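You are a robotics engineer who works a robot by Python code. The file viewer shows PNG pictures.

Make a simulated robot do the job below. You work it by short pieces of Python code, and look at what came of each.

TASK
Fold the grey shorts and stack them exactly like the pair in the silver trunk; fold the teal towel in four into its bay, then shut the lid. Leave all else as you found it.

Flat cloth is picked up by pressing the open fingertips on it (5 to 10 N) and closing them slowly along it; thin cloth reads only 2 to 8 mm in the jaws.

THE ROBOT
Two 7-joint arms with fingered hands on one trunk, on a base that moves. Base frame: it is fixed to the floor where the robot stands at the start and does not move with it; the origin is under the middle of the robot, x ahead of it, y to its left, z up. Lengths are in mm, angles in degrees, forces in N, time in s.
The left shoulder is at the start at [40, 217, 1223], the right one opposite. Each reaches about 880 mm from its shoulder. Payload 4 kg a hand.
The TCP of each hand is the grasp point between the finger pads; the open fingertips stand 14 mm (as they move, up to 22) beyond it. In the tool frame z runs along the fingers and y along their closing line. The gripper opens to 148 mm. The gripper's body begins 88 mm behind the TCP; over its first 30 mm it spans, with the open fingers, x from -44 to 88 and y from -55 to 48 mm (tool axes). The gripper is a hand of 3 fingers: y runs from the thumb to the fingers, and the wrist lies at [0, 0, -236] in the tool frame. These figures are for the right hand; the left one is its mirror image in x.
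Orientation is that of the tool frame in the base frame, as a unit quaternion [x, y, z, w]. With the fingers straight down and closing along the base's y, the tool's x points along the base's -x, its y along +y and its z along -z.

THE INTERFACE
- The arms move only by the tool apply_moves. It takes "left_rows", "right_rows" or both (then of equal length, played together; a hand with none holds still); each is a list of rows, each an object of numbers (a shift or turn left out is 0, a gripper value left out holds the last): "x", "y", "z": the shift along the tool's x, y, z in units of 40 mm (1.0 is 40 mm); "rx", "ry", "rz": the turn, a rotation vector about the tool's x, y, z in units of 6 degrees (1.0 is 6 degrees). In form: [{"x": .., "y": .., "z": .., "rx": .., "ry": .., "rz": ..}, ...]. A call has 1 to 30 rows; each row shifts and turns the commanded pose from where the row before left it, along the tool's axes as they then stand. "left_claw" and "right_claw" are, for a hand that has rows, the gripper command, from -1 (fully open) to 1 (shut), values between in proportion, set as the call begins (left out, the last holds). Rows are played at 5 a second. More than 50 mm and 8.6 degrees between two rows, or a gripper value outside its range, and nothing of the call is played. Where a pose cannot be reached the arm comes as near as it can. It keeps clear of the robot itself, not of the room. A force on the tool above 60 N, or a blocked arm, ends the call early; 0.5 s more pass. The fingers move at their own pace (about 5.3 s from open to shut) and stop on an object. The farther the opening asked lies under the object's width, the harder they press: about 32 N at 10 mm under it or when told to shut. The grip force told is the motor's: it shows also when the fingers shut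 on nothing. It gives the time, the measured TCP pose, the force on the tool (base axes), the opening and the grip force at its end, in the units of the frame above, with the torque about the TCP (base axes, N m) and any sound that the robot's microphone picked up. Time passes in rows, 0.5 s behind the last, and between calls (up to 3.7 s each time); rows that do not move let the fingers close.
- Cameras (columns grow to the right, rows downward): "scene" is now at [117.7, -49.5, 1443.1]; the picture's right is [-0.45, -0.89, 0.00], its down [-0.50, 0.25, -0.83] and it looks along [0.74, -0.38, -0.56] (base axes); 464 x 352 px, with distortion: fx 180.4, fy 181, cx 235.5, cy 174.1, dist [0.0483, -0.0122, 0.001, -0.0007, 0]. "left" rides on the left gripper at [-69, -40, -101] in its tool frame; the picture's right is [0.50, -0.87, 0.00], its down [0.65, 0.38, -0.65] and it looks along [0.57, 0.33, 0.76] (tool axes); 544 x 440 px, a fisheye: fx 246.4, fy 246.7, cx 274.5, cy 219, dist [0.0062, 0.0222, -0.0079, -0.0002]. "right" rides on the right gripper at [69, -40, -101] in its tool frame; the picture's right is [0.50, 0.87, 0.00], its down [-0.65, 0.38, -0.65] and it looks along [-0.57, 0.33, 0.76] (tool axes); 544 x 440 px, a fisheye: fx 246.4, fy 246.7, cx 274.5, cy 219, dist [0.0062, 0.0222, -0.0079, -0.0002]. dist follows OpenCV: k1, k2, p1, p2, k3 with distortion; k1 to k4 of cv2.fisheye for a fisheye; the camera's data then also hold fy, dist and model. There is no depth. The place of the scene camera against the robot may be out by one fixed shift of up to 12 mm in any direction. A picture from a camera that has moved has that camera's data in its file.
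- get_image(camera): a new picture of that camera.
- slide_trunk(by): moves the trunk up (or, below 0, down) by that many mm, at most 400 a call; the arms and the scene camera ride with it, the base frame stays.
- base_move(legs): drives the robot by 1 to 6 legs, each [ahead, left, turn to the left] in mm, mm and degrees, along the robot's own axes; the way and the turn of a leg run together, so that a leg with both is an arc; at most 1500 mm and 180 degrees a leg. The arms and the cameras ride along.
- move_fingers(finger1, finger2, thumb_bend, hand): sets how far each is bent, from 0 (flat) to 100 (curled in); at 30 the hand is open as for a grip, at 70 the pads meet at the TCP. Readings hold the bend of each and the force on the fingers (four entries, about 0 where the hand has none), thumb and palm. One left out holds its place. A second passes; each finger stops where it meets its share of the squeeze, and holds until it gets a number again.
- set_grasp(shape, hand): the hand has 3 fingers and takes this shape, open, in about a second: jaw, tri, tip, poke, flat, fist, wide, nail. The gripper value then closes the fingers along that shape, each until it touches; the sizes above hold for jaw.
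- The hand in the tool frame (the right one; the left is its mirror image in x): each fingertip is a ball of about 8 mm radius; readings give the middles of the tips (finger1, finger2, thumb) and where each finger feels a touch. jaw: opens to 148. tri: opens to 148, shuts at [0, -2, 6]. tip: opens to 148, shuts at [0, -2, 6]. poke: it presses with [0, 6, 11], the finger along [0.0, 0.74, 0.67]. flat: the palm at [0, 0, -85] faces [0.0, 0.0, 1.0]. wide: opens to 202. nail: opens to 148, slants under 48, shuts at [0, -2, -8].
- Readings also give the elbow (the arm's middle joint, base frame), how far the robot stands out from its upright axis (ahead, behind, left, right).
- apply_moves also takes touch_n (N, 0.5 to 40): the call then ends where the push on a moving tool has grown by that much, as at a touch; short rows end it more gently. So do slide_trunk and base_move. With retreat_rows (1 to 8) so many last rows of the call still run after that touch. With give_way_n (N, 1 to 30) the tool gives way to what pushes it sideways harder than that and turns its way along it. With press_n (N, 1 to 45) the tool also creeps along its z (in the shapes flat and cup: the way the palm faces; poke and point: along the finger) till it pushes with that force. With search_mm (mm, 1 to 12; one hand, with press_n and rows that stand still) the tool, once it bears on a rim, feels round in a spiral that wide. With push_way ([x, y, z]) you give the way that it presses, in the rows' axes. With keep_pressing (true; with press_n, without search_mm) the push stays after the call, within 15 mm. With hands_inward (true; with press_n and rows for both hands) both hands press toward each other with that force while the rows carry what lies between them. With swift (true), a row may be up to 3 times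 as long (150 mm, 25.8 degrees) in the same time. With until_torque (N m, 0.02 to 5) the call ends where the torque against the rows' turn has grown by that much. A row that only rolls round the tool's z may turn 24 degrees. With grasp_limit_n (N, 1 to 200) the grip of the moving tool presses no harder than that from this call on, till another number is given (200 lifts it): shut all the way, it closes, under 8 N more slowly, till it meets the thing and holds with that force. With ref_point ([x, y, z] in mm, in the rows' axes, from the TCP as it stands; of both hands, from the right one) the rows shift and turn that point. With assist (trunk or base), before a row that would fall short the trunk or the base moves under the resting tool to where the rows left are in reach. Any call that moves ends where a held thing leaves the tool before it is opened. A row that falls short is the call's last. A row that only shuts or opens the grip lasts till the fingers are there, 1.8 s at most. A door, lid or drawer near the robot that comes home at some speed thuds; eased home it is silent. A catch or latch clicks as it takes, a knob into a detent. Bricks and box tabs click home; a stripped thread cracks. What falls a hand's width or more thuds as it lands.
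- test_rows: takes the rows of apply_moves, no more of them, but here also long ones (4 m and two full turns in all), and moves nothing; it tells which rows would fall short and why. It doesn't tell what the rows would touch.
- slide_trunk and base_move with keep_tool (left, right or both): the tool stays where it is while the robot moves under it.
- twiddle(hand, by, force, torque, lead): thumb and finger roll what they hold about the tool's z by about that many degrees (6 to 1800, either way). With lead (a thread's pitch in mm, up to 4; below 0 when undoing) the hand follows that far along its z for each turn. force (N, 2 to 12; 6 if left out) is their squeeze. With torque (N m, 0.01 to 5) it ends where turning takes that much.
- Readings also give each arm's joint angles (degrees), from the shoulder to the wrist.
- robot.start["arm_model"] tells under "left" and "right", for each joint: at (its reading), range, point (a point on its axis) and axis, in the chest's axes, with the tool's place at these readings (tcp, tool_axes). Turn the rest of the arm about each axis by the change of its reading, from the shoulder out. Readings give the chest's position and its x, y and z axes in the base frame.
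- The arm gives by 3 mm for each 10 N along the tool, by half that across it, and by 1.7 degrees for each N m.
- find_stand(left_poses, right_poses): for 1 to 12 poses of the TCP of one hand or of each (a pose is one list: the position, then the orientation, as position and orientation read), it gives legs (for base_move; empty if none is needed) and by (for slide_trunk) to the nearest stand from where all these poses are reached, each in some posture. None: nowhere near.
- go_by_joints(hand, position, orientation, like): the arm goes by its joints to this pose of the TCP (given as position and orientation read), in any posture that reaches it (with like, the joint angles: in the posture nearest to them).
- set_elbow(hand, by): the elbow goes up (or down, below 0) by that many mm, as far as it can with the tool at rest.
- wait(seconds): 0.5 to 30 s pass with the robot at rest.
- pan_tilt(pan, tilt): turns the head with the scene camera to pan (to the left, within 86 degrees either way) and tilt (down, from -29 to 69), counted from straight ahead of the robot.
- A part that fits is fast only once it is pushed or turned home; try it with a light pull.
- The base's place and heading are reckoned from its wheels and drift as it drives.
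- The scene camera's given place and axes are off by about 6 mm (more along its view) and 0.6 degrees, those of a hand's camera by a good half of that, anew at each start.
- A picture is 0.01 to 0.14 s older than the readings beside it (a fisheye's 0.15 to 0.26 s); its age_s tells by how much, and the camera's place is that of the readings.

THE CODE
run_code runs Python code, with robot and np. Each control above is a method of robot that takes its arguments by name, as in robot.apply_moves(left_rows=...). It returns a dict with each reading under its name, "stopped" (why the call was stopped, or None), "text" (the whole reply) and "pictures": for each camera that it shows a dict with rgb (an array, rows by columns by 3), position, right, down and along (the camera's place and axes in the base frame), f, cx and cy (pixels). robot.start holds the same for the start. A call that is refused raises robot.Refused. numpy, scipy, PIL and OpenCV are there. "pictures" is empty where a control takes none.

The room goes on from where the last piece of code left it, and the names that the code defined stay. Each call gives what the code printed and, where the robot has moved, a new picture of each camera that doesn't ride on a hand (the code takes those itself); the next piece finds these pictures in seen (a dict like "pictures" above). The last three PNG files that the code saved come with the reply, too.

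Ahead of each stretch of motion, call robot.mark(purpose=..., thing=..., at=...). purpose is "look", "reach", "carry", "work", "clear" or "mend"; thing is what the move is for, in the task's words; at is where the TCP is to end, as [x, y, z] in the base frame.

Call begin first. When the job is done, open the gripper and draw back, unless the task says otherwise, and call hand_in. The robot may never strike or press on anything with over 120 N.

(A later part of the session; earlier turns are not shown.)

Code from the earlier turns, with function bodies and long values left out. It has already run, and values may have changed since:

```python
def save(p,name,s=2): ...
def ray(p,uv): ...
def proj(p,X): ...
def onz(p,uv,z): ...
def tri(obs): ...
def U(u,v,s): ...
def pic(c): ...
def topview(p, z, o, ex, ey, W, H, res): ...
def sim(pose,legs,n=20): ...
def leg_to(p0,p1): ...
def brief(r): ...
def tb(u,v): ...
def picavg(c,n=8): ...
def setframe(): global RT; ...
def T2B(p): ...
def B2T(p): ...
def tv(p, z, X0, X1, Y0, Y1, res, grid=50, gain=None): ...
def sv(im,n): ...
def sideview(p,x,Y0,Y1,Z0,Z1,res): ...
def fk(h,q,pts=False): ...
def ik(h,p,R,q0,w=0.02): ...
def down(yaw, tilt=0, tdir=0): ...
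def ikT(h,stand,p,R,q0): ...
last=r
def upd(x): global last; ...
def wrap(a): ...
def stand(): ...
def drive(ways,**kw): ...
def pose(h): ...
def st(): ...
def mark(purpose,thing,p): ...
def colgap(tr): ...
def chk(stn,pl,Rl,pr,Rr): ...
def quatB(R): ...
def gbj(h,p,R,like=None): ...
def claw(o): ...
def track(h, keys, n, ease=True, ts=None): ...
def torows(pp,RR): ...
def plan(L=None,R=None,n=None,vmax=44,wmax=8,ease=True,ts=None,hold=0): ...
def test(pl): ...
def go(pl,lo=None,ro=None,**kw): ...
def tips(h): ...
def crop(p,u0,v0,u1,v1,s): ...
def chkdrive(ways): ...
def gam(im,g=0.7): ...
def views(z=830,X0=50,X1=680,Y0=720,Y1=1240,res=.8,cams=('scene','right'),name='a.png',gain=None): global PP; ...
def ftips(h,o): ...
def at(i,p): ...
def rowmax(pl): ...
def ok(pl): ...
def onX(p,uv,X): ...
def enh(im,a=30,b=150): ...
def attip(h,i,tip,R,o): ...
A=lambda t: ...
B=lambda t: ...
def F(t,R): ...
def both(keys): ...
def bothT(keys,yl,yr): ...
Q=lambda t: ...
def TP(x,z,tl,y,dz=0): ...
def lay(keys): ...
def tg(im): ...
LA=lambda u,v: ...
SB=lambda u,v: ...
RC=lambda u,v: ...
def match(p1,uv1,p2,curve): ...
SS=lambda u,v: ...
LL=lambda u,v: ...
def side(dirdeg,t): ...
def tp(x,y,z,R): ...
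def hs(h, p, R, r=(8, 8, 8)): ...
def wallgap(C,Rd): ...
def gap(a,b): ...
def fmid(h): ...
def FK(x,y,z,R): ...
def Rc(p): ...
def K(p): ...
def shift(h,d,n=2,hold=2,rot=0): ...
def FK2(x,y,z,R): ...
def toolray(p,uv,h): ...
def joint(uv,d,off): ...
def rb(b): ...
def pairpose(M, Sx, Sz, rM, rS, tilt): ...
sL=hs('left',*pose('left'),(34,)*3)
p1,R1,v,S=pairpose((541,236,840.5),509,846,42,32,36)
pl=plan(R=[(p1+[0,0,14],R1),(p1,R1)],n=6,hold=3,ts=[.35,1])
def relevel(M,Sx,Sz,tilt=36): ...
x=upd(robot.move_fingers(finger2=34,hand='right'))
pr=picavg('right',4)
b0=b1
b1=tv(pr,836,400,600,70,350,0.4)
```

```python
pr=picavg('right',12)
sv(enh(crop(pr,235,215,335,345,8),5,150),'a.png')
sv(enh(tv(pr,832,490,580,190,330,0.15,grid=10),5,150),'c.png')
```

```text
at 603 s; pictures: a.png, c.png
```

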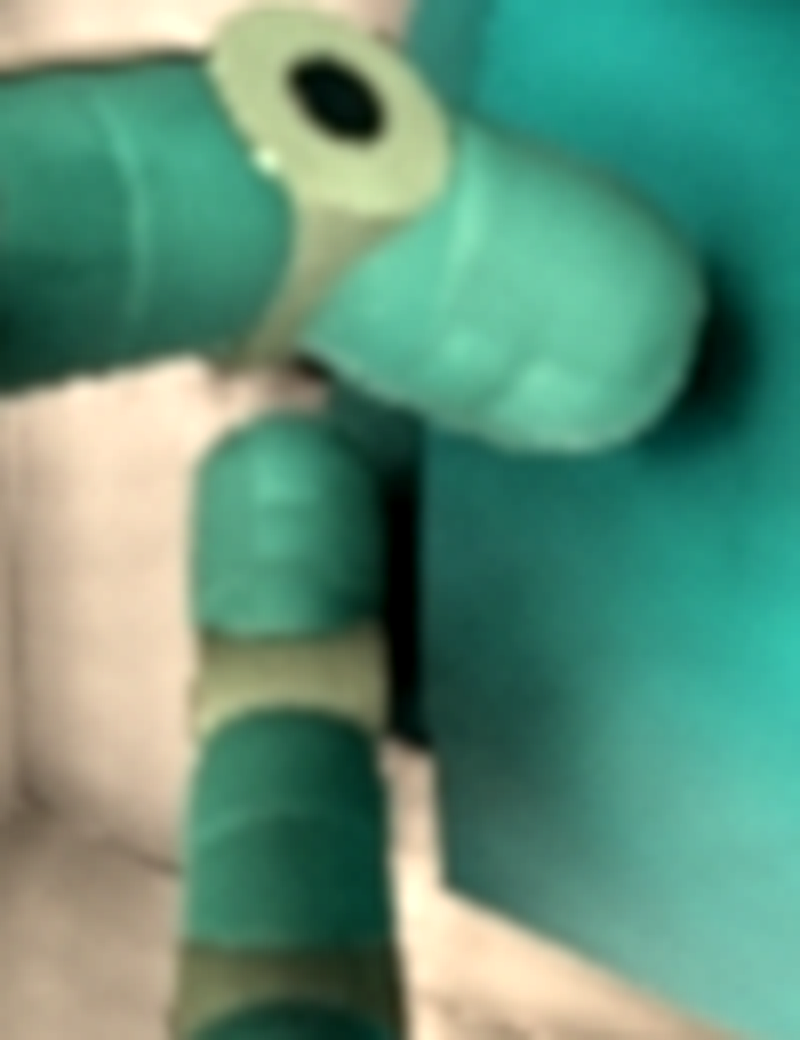

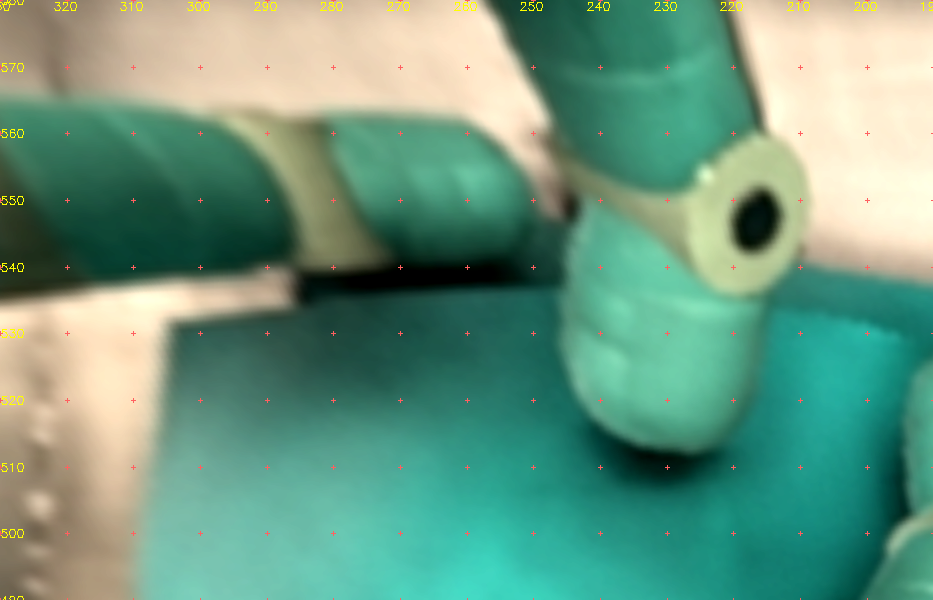

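```python
x=relevel((542,248,838.8),509,846); print(tips('right').round(1),x['right_contact_force'])
x=upd(robot.move_fingers(finger2=25,hand='right')); st(); print(last['right_bend'],tips('right').round(1))
pr=picavg('right',8); save(pr,'a.png',2)
b0=b1; b1=tv(pr,836,400,600,70,350,0.4); sv(np.hstack([enh(b0,10,170),enh(b1,10,170)]),'c.png')
sv(enh(tv(pr,832,490,580,190,330,0.15,grid=10),5,150),'b.png')
```

```text
r 67 29 [146. -29.] [509.  169.4 846. ]
rows {'right_rows': 4} {'right_rows': (np.float64(2.6), np.float64(0.7))} 
[[510.4 171.3 847.2]
 [545.  251.6 837.6]
 [505.4 202.8 866. ]] [-1.4, -0.6, 6.4]
t 606.2 stand [-243.8  460.3    0.5] chest z 1163.1 sound None
left [287.7 244.4 858.4] z [0.38, -0.15, -0.91] yaw 160 F [ 0.3 -0.3  3.2] open 52.5 grip 0.0 q [92.0, -18.0, -111.0, 67.0, -124.0, 72.0, 53.0]
right [529.7 186.8 860.2] z [0.51, -0.3, -0.81] yaw 145 F [1.5 1.4 5.4] open 21.8 grip 1.6 q [85.0, 18.0, -106.0, 44.0, -134.0, 68.0, 57.0]
[59.0, 17.0, 94.0] [[508.8 170.3 846.9]
 [540.5 279.5 833.9]
 [505.4 203.1 865.8]]
at 606 s; pictures: scene, a.png, c.png, b.png
```

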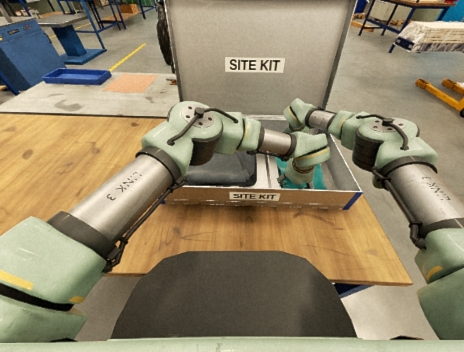

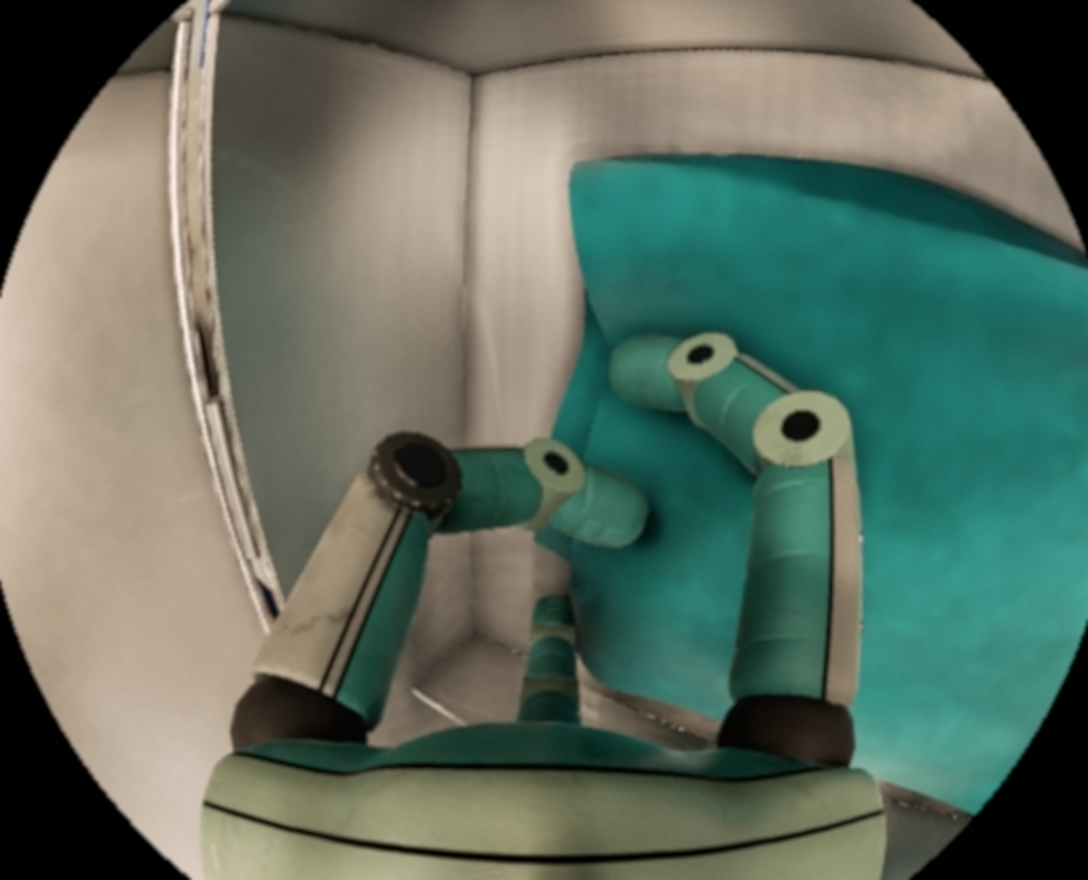

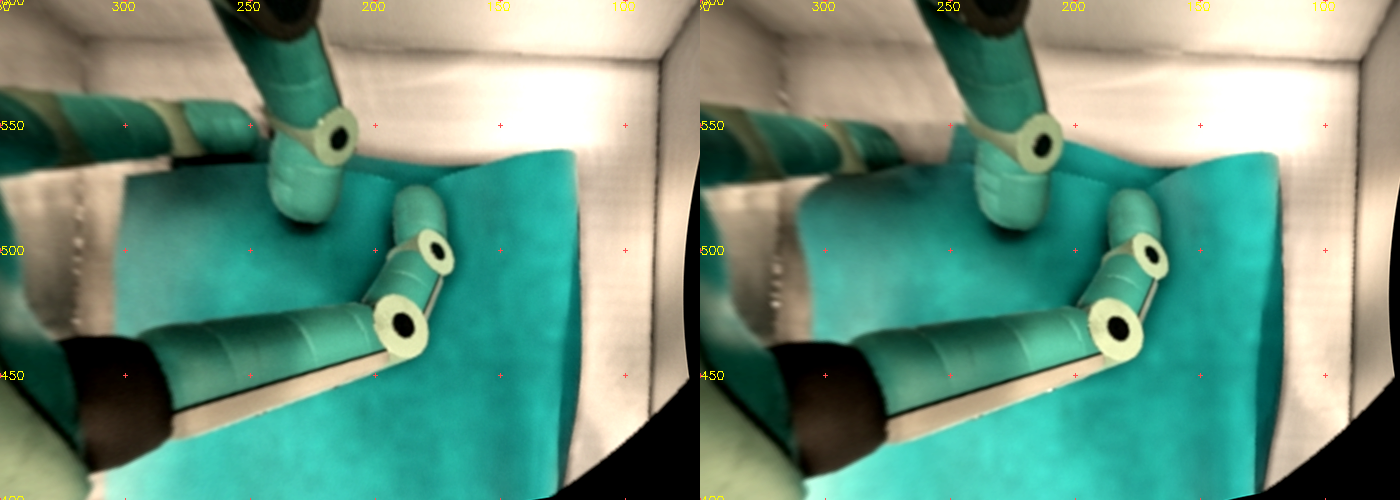

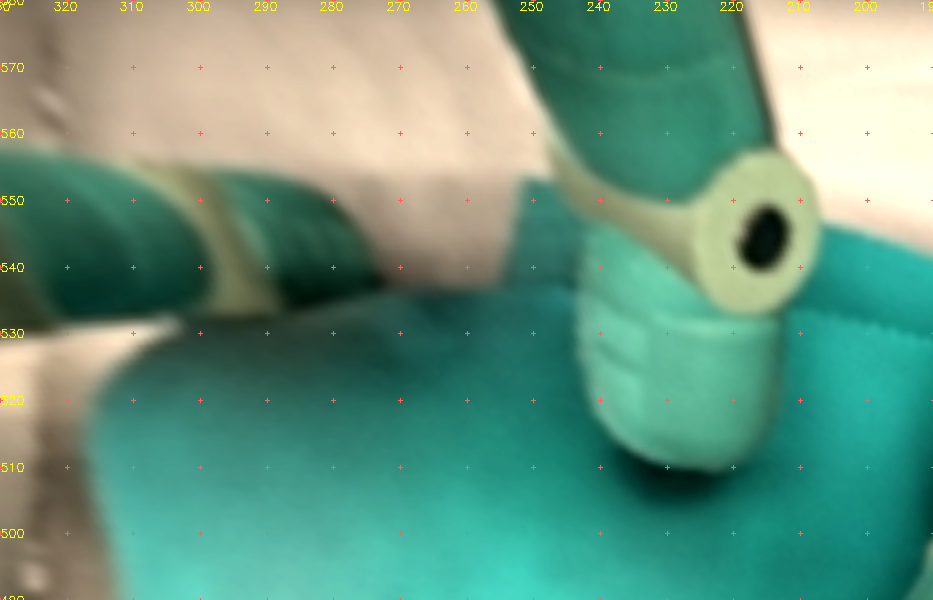

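```python
mark('clear','teal towel: lift the fingertips off',(500,200,930))
pl=plan(R=[(pose('right')[0]+[2,0,22],None),((505,205,935),down(165,32,-15))],n=8)
if ok(pl):
    x=go(pl)
    if x.get('stopped'):
        pl=plan(R=[((505,205,935),down(165,32,-15))],n=6)
        if ok(pl): x=go(pl)
    st()
    pr=picavg('right',8); save(pr,'a.png',2)
    sv(enh(tv(pr,834,200,600,60,360,0.35),10,170),'c.png')
```

```text
rows {'right_rows': 8} {'right_rows': (np.float64(13.2), np.float64(3.7))} 
t 609.3 stand [-243.8  460.3    0.5] chest z 1162.6 sound None
left [287.7 244.2 858.1] z [0.38, -0.15, -0.91] yaw 160 F [-0.2 -0.1  3.2] open 52.5 grip 0.1 q [92.0, -18.0, -111.0, 68.0, -124.0, 72.0, 53.0]
right [504.3 204.1 931.1] z [0.51, -0.14, -0.85] yaw 165 F [ 1.1 -0.4  0.4] open 25.5 grip 0.1 q [95.0, 27.0, -108.0, 63.0, -126.0, 70.0, 41.0]
at 609 s; pictures: scene, a.png, c.png
```

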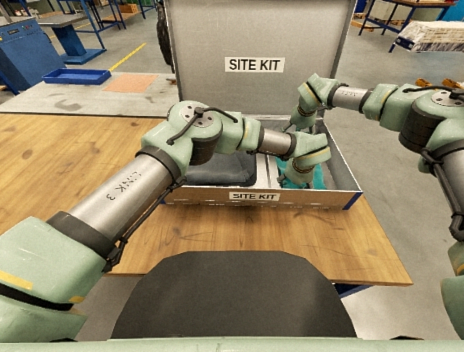

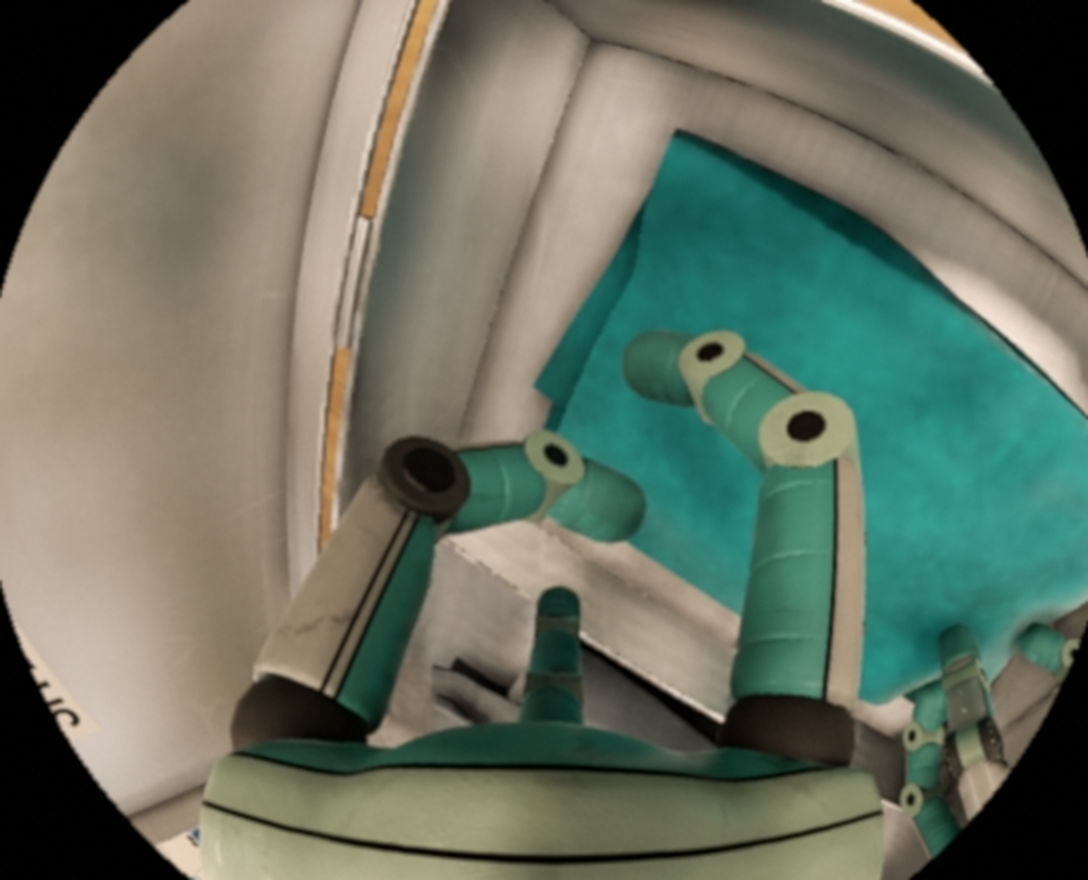

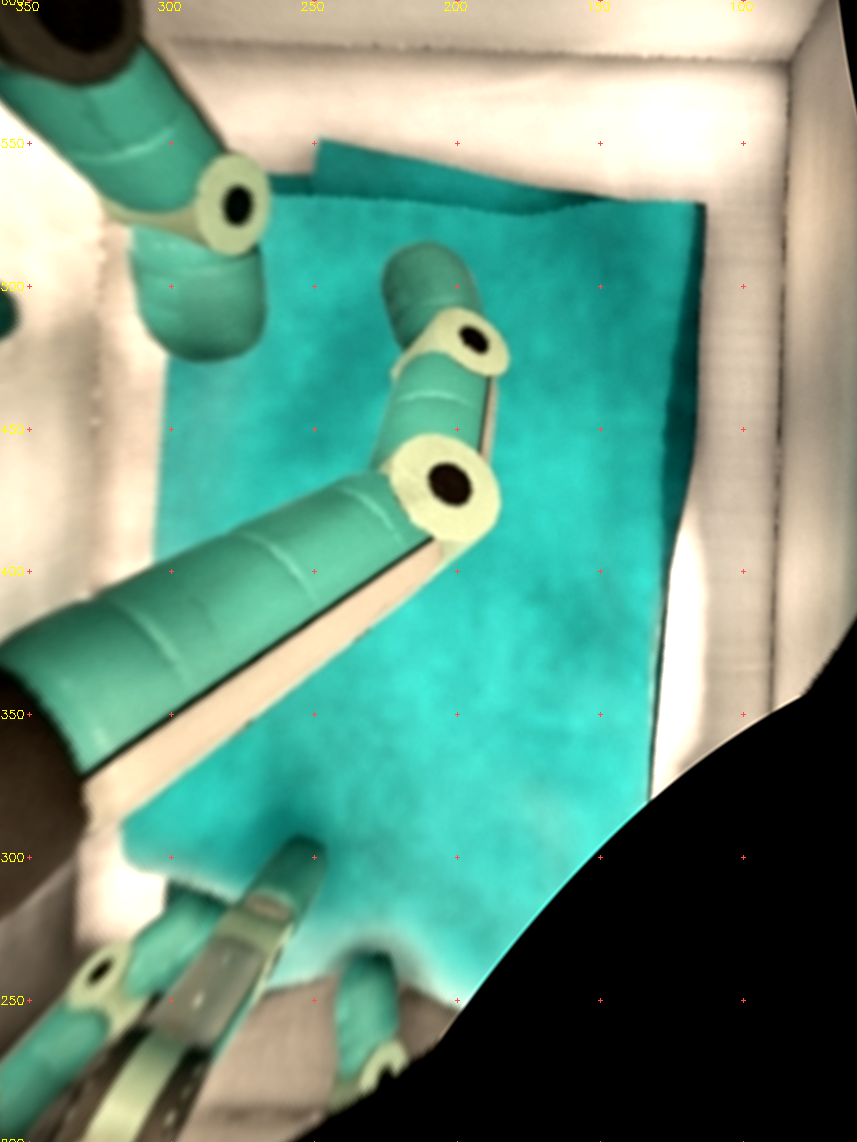

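```python
p1,R1,v,S=pairpose((539,232,838.5),510,850,40,40,37); print(v,p1,S)
p2,R2,v2,S2=pairpose((538,250,838.5),510,850,60,60,37); print(v2,p2,S2)
for p_,R_ in ((p1,R1),(p2,R2)):
    q,e=ikT('right',(*stand(),1162),p_,R_,last['right_joint angles'])[:2]; print(q.round(),round(e,1),round(gap(hs('right',p_,R_,(50,)*3),sL)),(p_+R_@[0,-60,6]).round())
mark('reach','teal towel: pin the top layer and the lower corner',p1)
pl=plan(R=[(p1+[-3,0,34],R1),(p1+[0,0,14],R1)],n=9,hold=2)
if ok(pl):
    x=go(pl,ro=64); st(); print(last['right_bend'],last['right_fingertips'],tips('right').round(1),x.get('right_mean force'))
    pr=picavg('right',4); save(pr,'a.png',2)
    b0=tv(pr,834,400,600,70,350,0.4); sv(enh(b0,10,170),'c.png')
```

```text
[158. -38.] [537.1 198.3 860.8] [510.  170.1 850. ]
[166.4 -24.2] [544.3 197.2 866.9] [510.  150.6 850. ]
[  84.    9. -111.   29. -128.   68.   38.] 0.0 62 [586. 181. 891.]
[  85.   16. -109.   40. -127.   61.   37.] 0.0 67 [595. 186. 898.]
rows {'right_rows': 11} {'right_rows': (np.float64(9.3), np.float64(2.5))} right hand would fall short: row 9 (row 9: the arm would meet the other arm; short by 7.0 mm and 0.0 degrees; the last pose is in reach with the trunk moved by -50.0 mm; with assist the robot looks for a place from which the rows are in reach)
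right fingertips at the last pose, as now bent (base frame): [[702.0, -239.0, 866.0], [661.0, -338.0, 832.0], [698.0, -276.0, 882.0]]
at 609 s; pictures: scene
```

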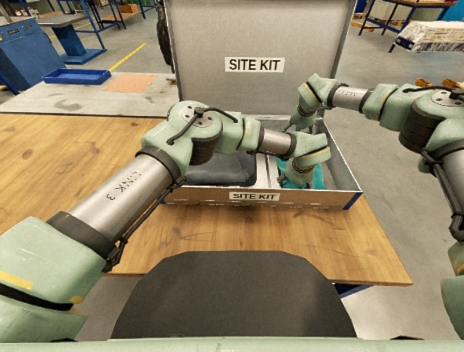

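```python
for rM,rS in ((42,32),(50,40),(50,45)):
    p1,R1,v,S=pairpose((539,231,839),510,850.5,rM,rS,36); print(rM,rS,v.round(),p1.round(),S.round(),(R1@[-.866,.5,0]).round(2))
    pl=plan(R=[(p1+[-3,0,34],R1),(p1,R1)],n=10); ok(pl)
```

```text
42 32 [151. -42.] [533. 195. 861.] [510. 175. 850.] [ 0.1  0.9 -0.4]
rows {'right_rows': 10} {'right_rows': (np.float64(11.8), np.float64(3.1))} right hand would fall short: row 8, 9, 10 (row 8: the arm would meet the other arm; short by 10.0 mm and 0.0 degrees; the last pose is in reach with the trunk moved by -50.0 mm; with assist the robot looks for a place from which the rows are in reach)
right fingertips at the last pose, as now bent (base frame): [[708.0, -240.0, 851.0], [657.0, -334.0, 821.0], [700.0, -276.0, 869.0]]
50 40 [157. -34.] [537. 187. 863.] [510. 159. 850.] [-0.   0.9 -0.4]
rows {'right_rows': 10} {'right_rows': (np.float64(10.1), np.float64(2.4))} 
50 45 [160. -32.] [539. 187. 864.] [510. 155. 850.] [-0.1  0.9 -0.4]
rows {'right_rows': 10} {'right_rows': (np.float64(10.2), np.float64(2.2))}
at 609 s; pictures: scene
```

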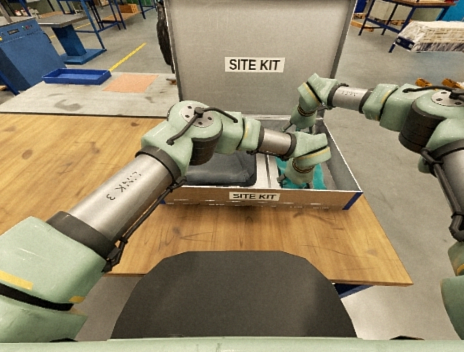

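```python
x=upd(robot.move_fingers(finger1=50,finger2=48,hand='right')); print(last['right_bend'],last['right_fingertips'])
ft=np.array(last['right_fingertips']); rS=np.hypot(*ft[0,:2]); rM=np.hypot(*ft[1,:2])
p1,R1,v,S=pairpose((539,231,839),510,850.5,rM,rS,36); print(rM,rS,v.round(),p1.round(),S.round())
pl=plan(R=[(p1+[-2,0,26],R1),(p1,R1)],n=10,hold=3)
if ok(pl):
    x=go(pl); st(); print(tips('right').round(1),x.get('right_mean force'))
    pr=picavg('right',6); save(pr,'a.png',2)
    b0=tv(pr,834,400,600,70,350,0.4); sv(enh(b0,10,170),'c.png')
```

```text
[50.0, 44.0, 94.0] [[37.6, 22.1, 6.2], [-47.7, 27.1, 7.8], [0.0, 20.0, -22.4]]
54.860732769440844 43.613873939378514 [159. -31.] [538. 182. 865.] [510. 151. 850.]
rows {'right_rows': 13} {'right_rows': (np.float64(10.4), np.float64(1.9))} 
t 614.8 stand [-243.7  460.4    0.5] chest z 1162.6 sound None
left [287.7 244.4 858.1] z [0.38, -0.15, -0.91] yaw 160 F [-0.2 -0.1  2.9] open 52.5 grip 0.1 q [92.0, -18.0, -111.0, 68.0, -124.0, 72.0, 53.0]
right [539.5 182.6 865. ] z [0.51, -0.3, -0.81] yaw 161 F [ 1.3 -0.3  1.6] open 32.8 grip 0.1 q [86.0, 15.0, -110.0, 39.0, -128.0, 65.0, 41.0]
[[510.7 151.2 851.1]
 [540.6 225.1 842.7]
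 [513.5 194.3 871.8]] [-0.85, 0.16, 1.73]
at 615 s; pictures: scene, a.png, c.png
```

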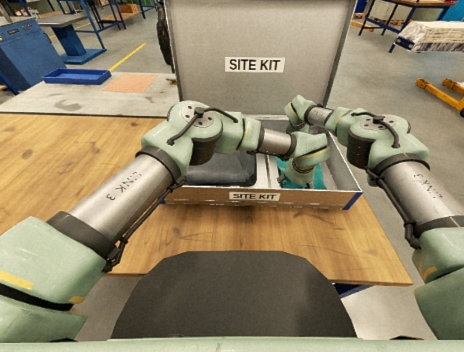

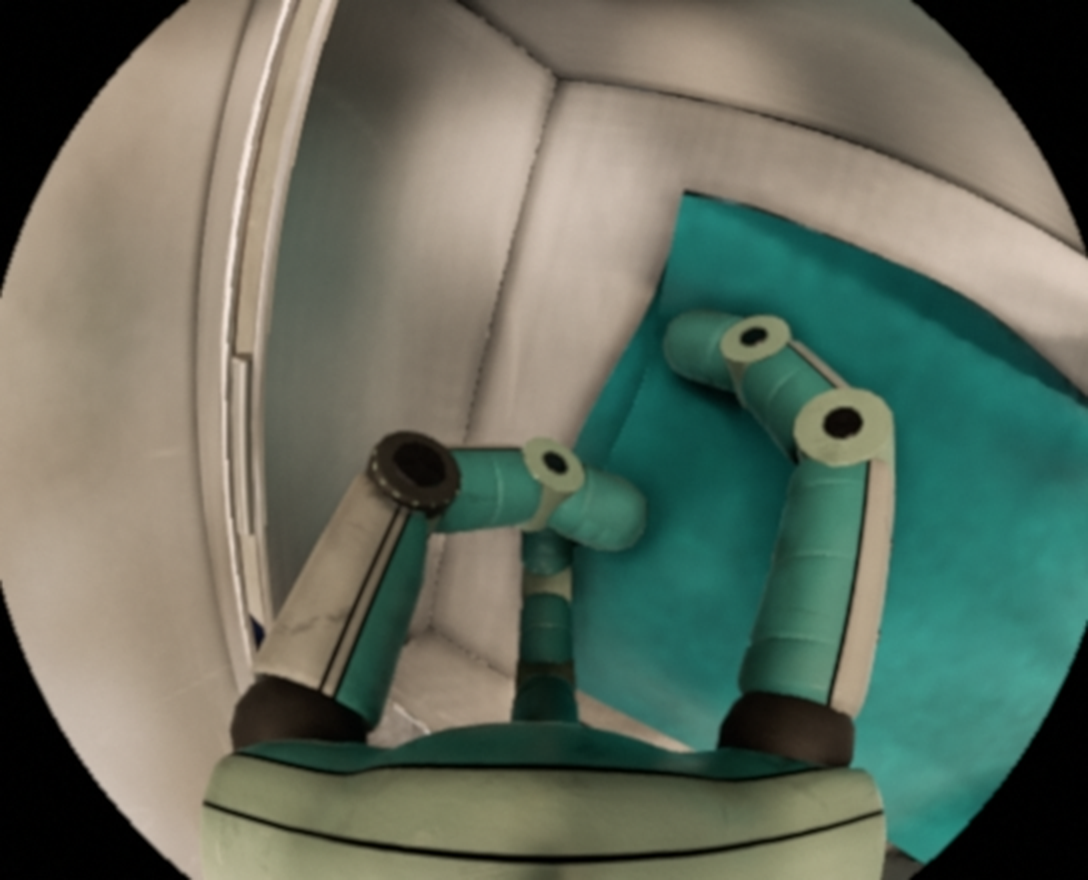

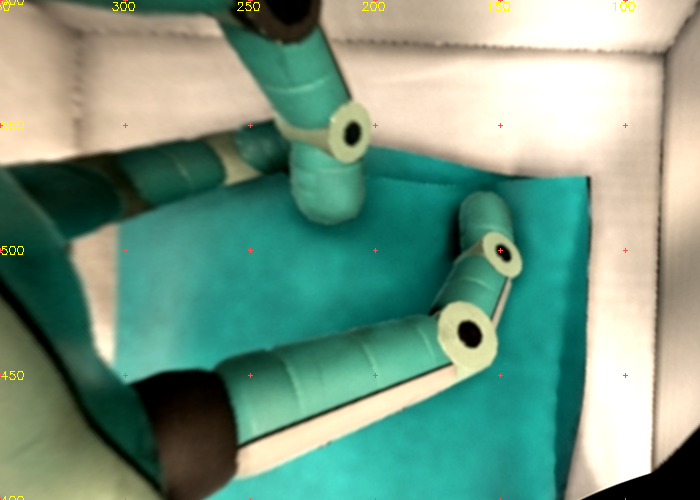

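```python
mark('work','teal towel: draw the lower layers square under the top one',p1+[0,-10,0])
x=relevel((539,225,839),510.5,851); print(tips('right').round(1),x['right_contact_force'])
x=upd(robot.move_fingers(finger2=40,hand='right')); st(); print(last['right_bend'],tips('right').round(1))
pr=picavg('right',6); save(pr,'a.png',2)
b1=tv(pr,834,400,600,70,350,0.4); sv(np.hstack([enh(b0,10,170),enh(b1,10,170)]),'c.png')
```

```text
r 48 44 [160. -33.] [510.5 151.5 851. ]
rows {'right_rows': 4} {'right_rows': (np.float64(0.8), np.float64(1.1))} 
[[510.2 151.6 851.5]
 [539.8 225.7 839.4]
 [513.  195.6 870.3]] [-1.6, 0.3, 3.2]
t 617.7 stand [-243.8  460.3    0.5] chest z 1162.6 sound None
left [287.5 244.4 858.3] z [0.38, -0.15, -0.91] yaw 160 F [ 0.  -0.4  3. ] open 52.5 grip 0.1 q [92.0, -18.0, -111.0, 68.0, -124.0, 72.0, 53.0]
right [539.  182.7 865.6] z [0.49, -0.32, -0.81] yaw 163 F [ 1.1 -0.9  6.3] open 32.8 grip 0.1 q [86.0, 14.0, -111.0, 36.0, -128.0, 66.0, 38.0]
[50.0, 44.0, 91.0] [[510.1 151.6 852.9]
 [540.9 232.3 839. ]
 [513.  194.4 872.4]]
at 618 s; pictures: scene, a.png, c.png
```

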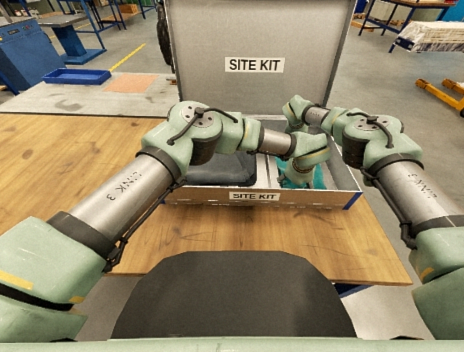

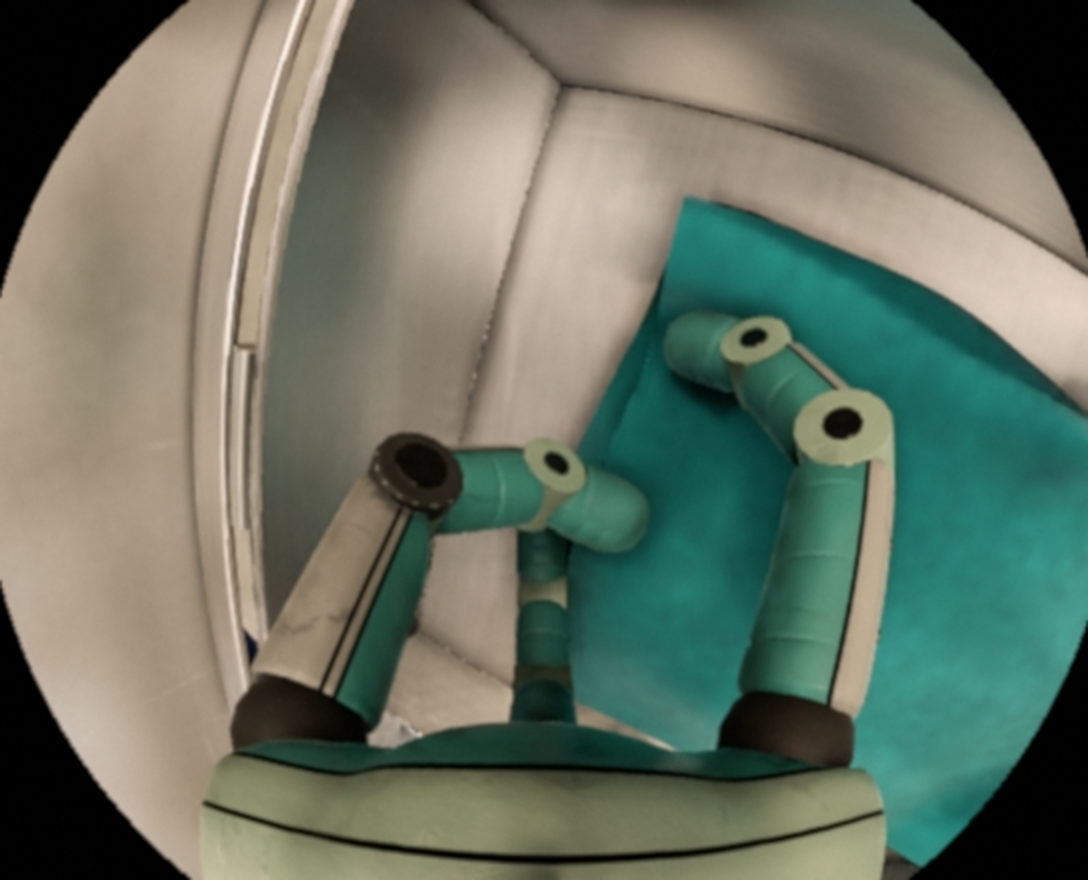

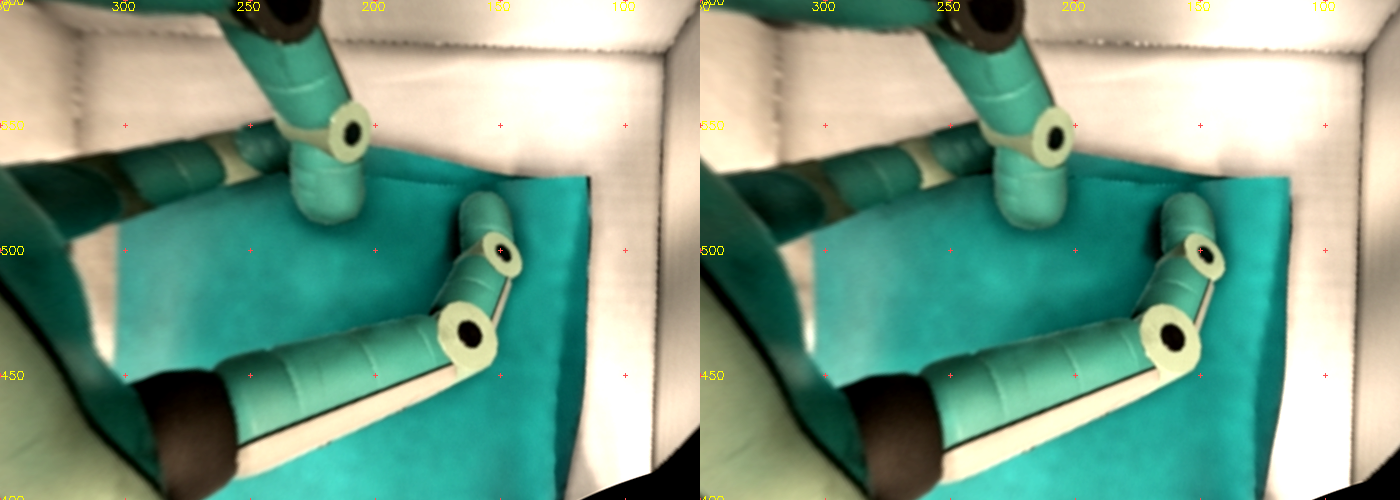

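```python
def relevel2(M,Sx,Sz,rM,rS=44,tilt=36):
    p1,R1,v,S=pairpose(M,Sx,Sz,rM,rS,tilt); print(v.round(),S.round(1))
    pl=plan(R=[(p1,R1)],n=4,hold=2)
    if ok(pl): return go(pl)
x=relevel2((539,236,839.5),510.5,851.5,64); print(last['right_bend'],tips('right').round(1),x['right_contact_force'])
pr=picavg('right',6); save(pr,'a.png',2)
b0=b1; b1=tv(pr,834,400,600,70,350,0.4); sv(np.hstack([enh(b0,10,170),enh(b1,10,170)]),'c.png')
```

```text
[158. -28.] [510.5 147.2 851.5]
rows {'right_rows': 6} {'right_rows': (np.float64(1.5), np.float64(1.2))} 
[51.0, 42.0, 93.0] [[510.  148.7 850.1]
 [539.5 233.  839.8]
 [512.3 190.3 872.2]] [-0.9, 1.0, 3.1]
at 620 s; pictures: scene, a.png, c.png
```

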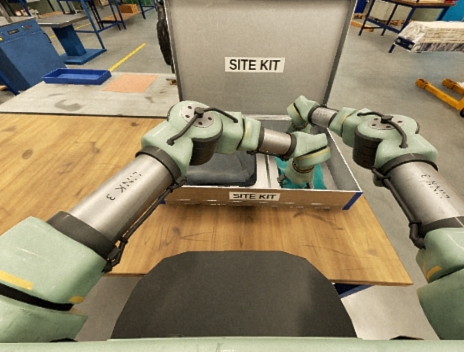

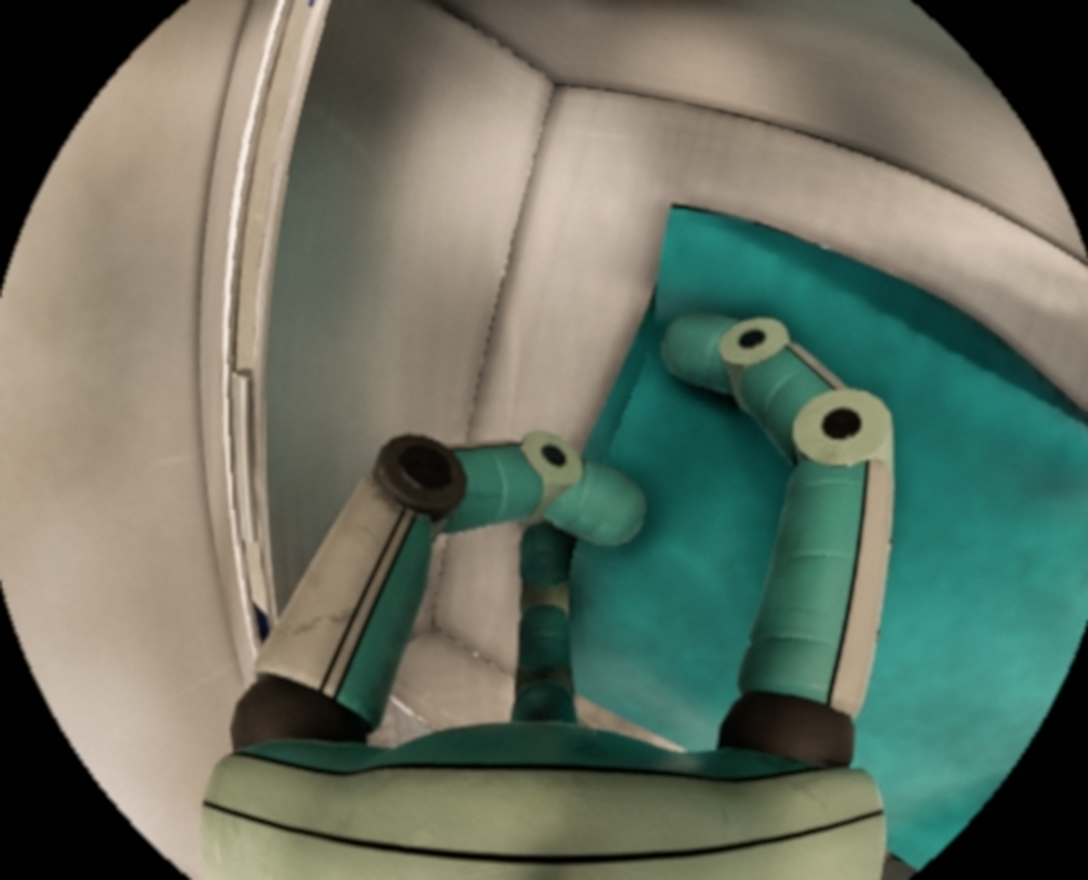

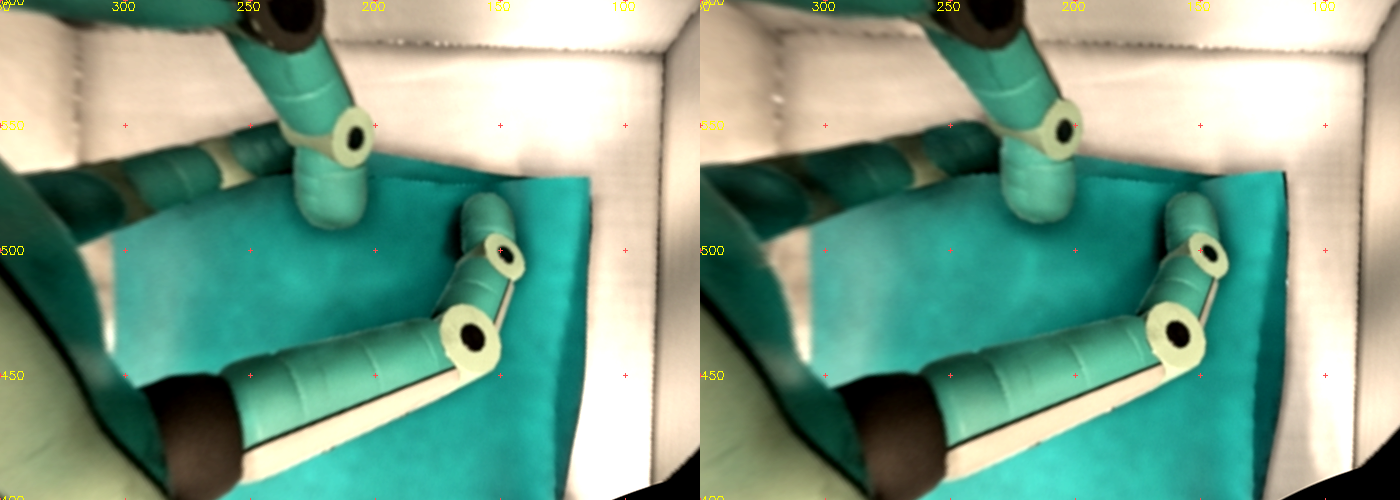

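```python
x=relevel2((540,236,840),510.5,849.5,64); print(last['right_bend'],tips('right').round(1),x['right_contact_force'])
x=upd(robot.move_fingers(finger2=31,hand='right')); print(last['right_bend'],tips('right').round(1),x['right_contact_force'])
x=relevel2((539.5,249,839.5),510.5,849.5,79); print(last['right_bend'],tips('right').round(1),x['right_contact_force'])
pr=picavg('right',6); save(pr,'a.png',2)
b0=b1; b1=tv(pr,834,400,600,70,350,0.4); sv(np.hstack([enh(b0,10,170),enh(b1,10,170)]),'c.png')
```

```text
[157. -26.] [510.5 147.2 849.5]
rows {'right_rows': 6} {'right_rows': (np.float64(0.6), np.float64(0.6))} 
[51.0, 42.0, 92.0] [[509.8 148.1 848.9]
 [540.5 233.6 841.1]
 [510.8 188.6 873.1]] [-0.7, 0.0, 2.8]
[51.0, 34.0, 93.0] [[511.5 147.2 851.2]
 [541.9 245.3 837.3]
 [511.1 188.  875.4]] [-0.6, 1.4, 5.9]
[157. -23.] [510.5 145.5 849.5]
rows {'right_rows': 6} {'right_rows': (np.float64(0.4), np.float64(0.6))} 
[51.0, 33.0, 92.0] [[511.6 146.2 849.1]
 [542.1 246.3 838.2]
 [510.9 186.3 874.2]] [-1.7, 0.3, 4.6]
at 624 s; pictures: scene, a.png, c.png
```

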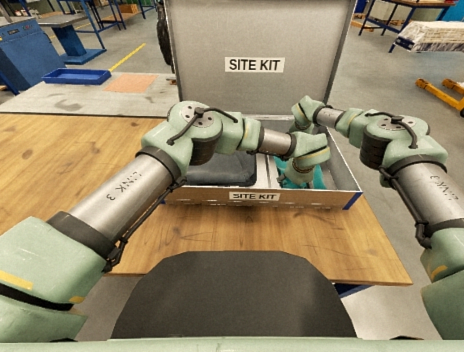

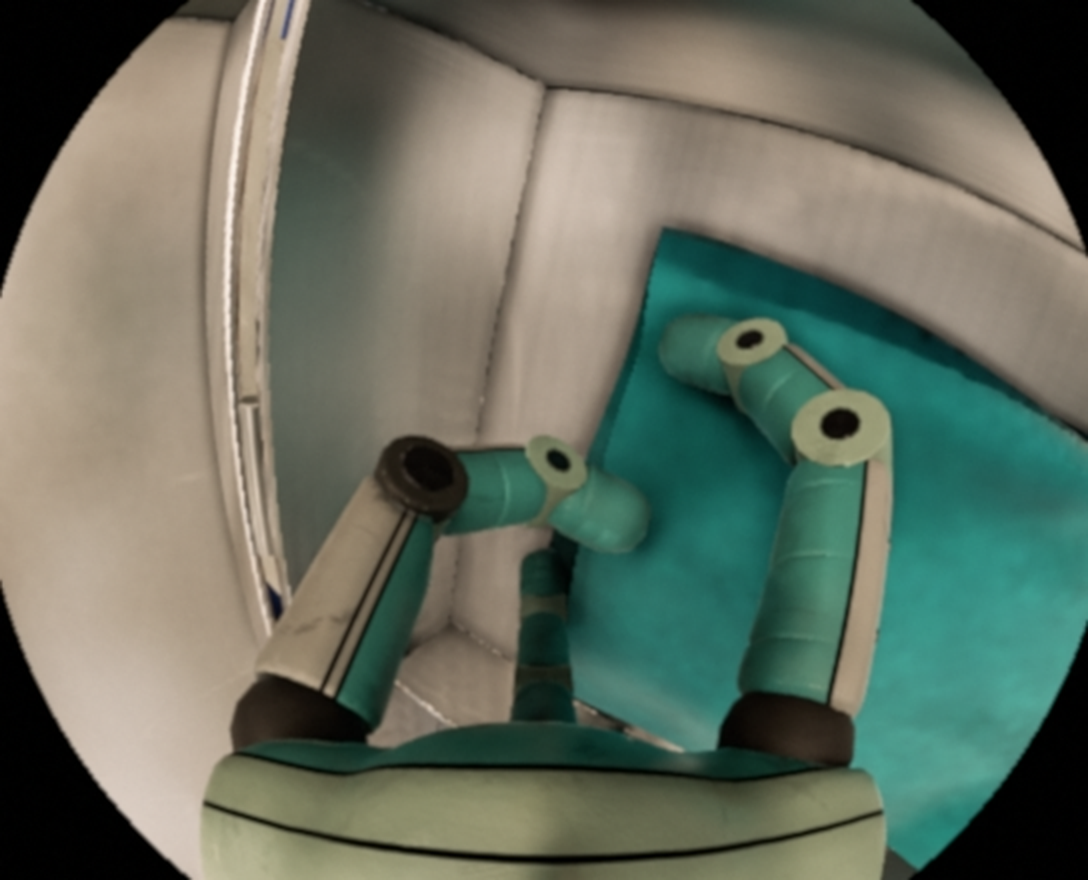

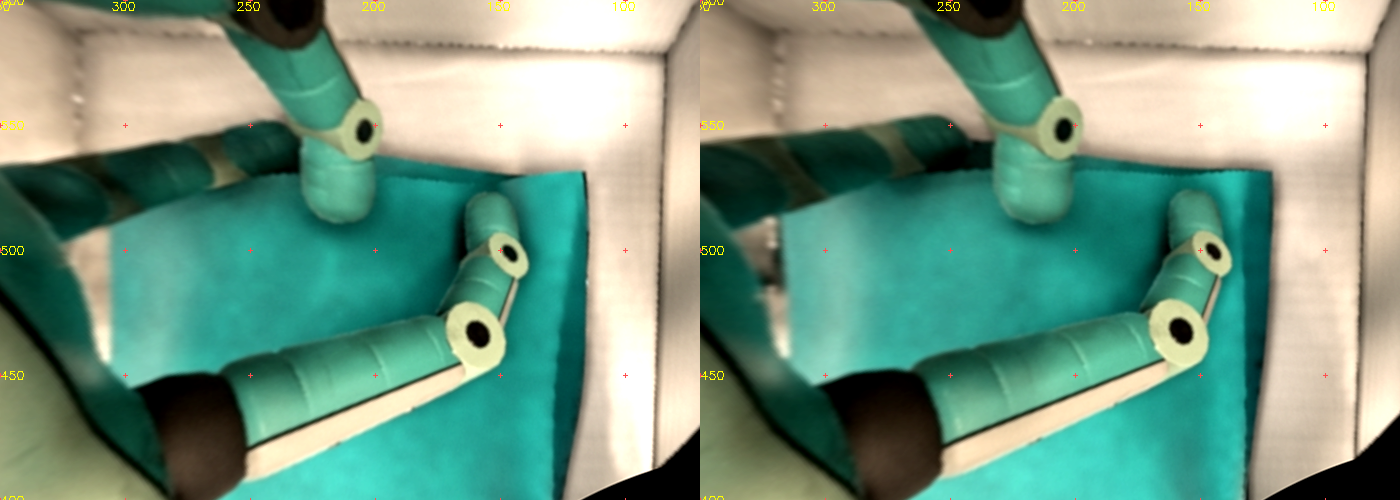

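```python
mark('clear','teal towel: lift the hands off',(470,170,990))
pl=plan(R=[(pose('right')[0]+[2,0,22],None),((490,175,960),down(175,28,-5))],n=9)
if ok(pl):
    x=go(pl)
    if x.get('stopped'):
        pl=plan(R=[((490,175,960),down(175,28,-5))],n=7)
        if ok(pl): x=go(pl)
    st()
    pr=picavg('right',8); save(pr,'a.png',2)
    sv(enh(tv(pr,834,200,600,60,360,0.35),10,170),'c.png')
    pl_=picavg('left',4); save(pl_,'b.png',2)
```

```text
rows {'right_rows': 9} {'right_rows': (np.float64(15.2), np.float64(3.5))} 
t 627.7 stand [-243.8  460.3    0.5] chest z 1162.6 sound None
left [287.6 244.4 858.4] z [0.38, -0.15, -0.91] yaw 160 F [-0.5 -0.1  3.6] open 51.3 grip 0.1 q [92.0, -18.0, -111.0, 68.0, -124.0, 72.0, 53.0]
right [489.6 174.9 957.8] z [0.47, -0.04, -0.88] yaw 175 F [ 1.2 -0.2  0.6] open 33.9 grip 0.1 q [98.0, 33.0, -105.0, 64.0, -117.0, 70.0, 21.0]
at 628 s; pictures: scene, a.png, c.png, b.png
```

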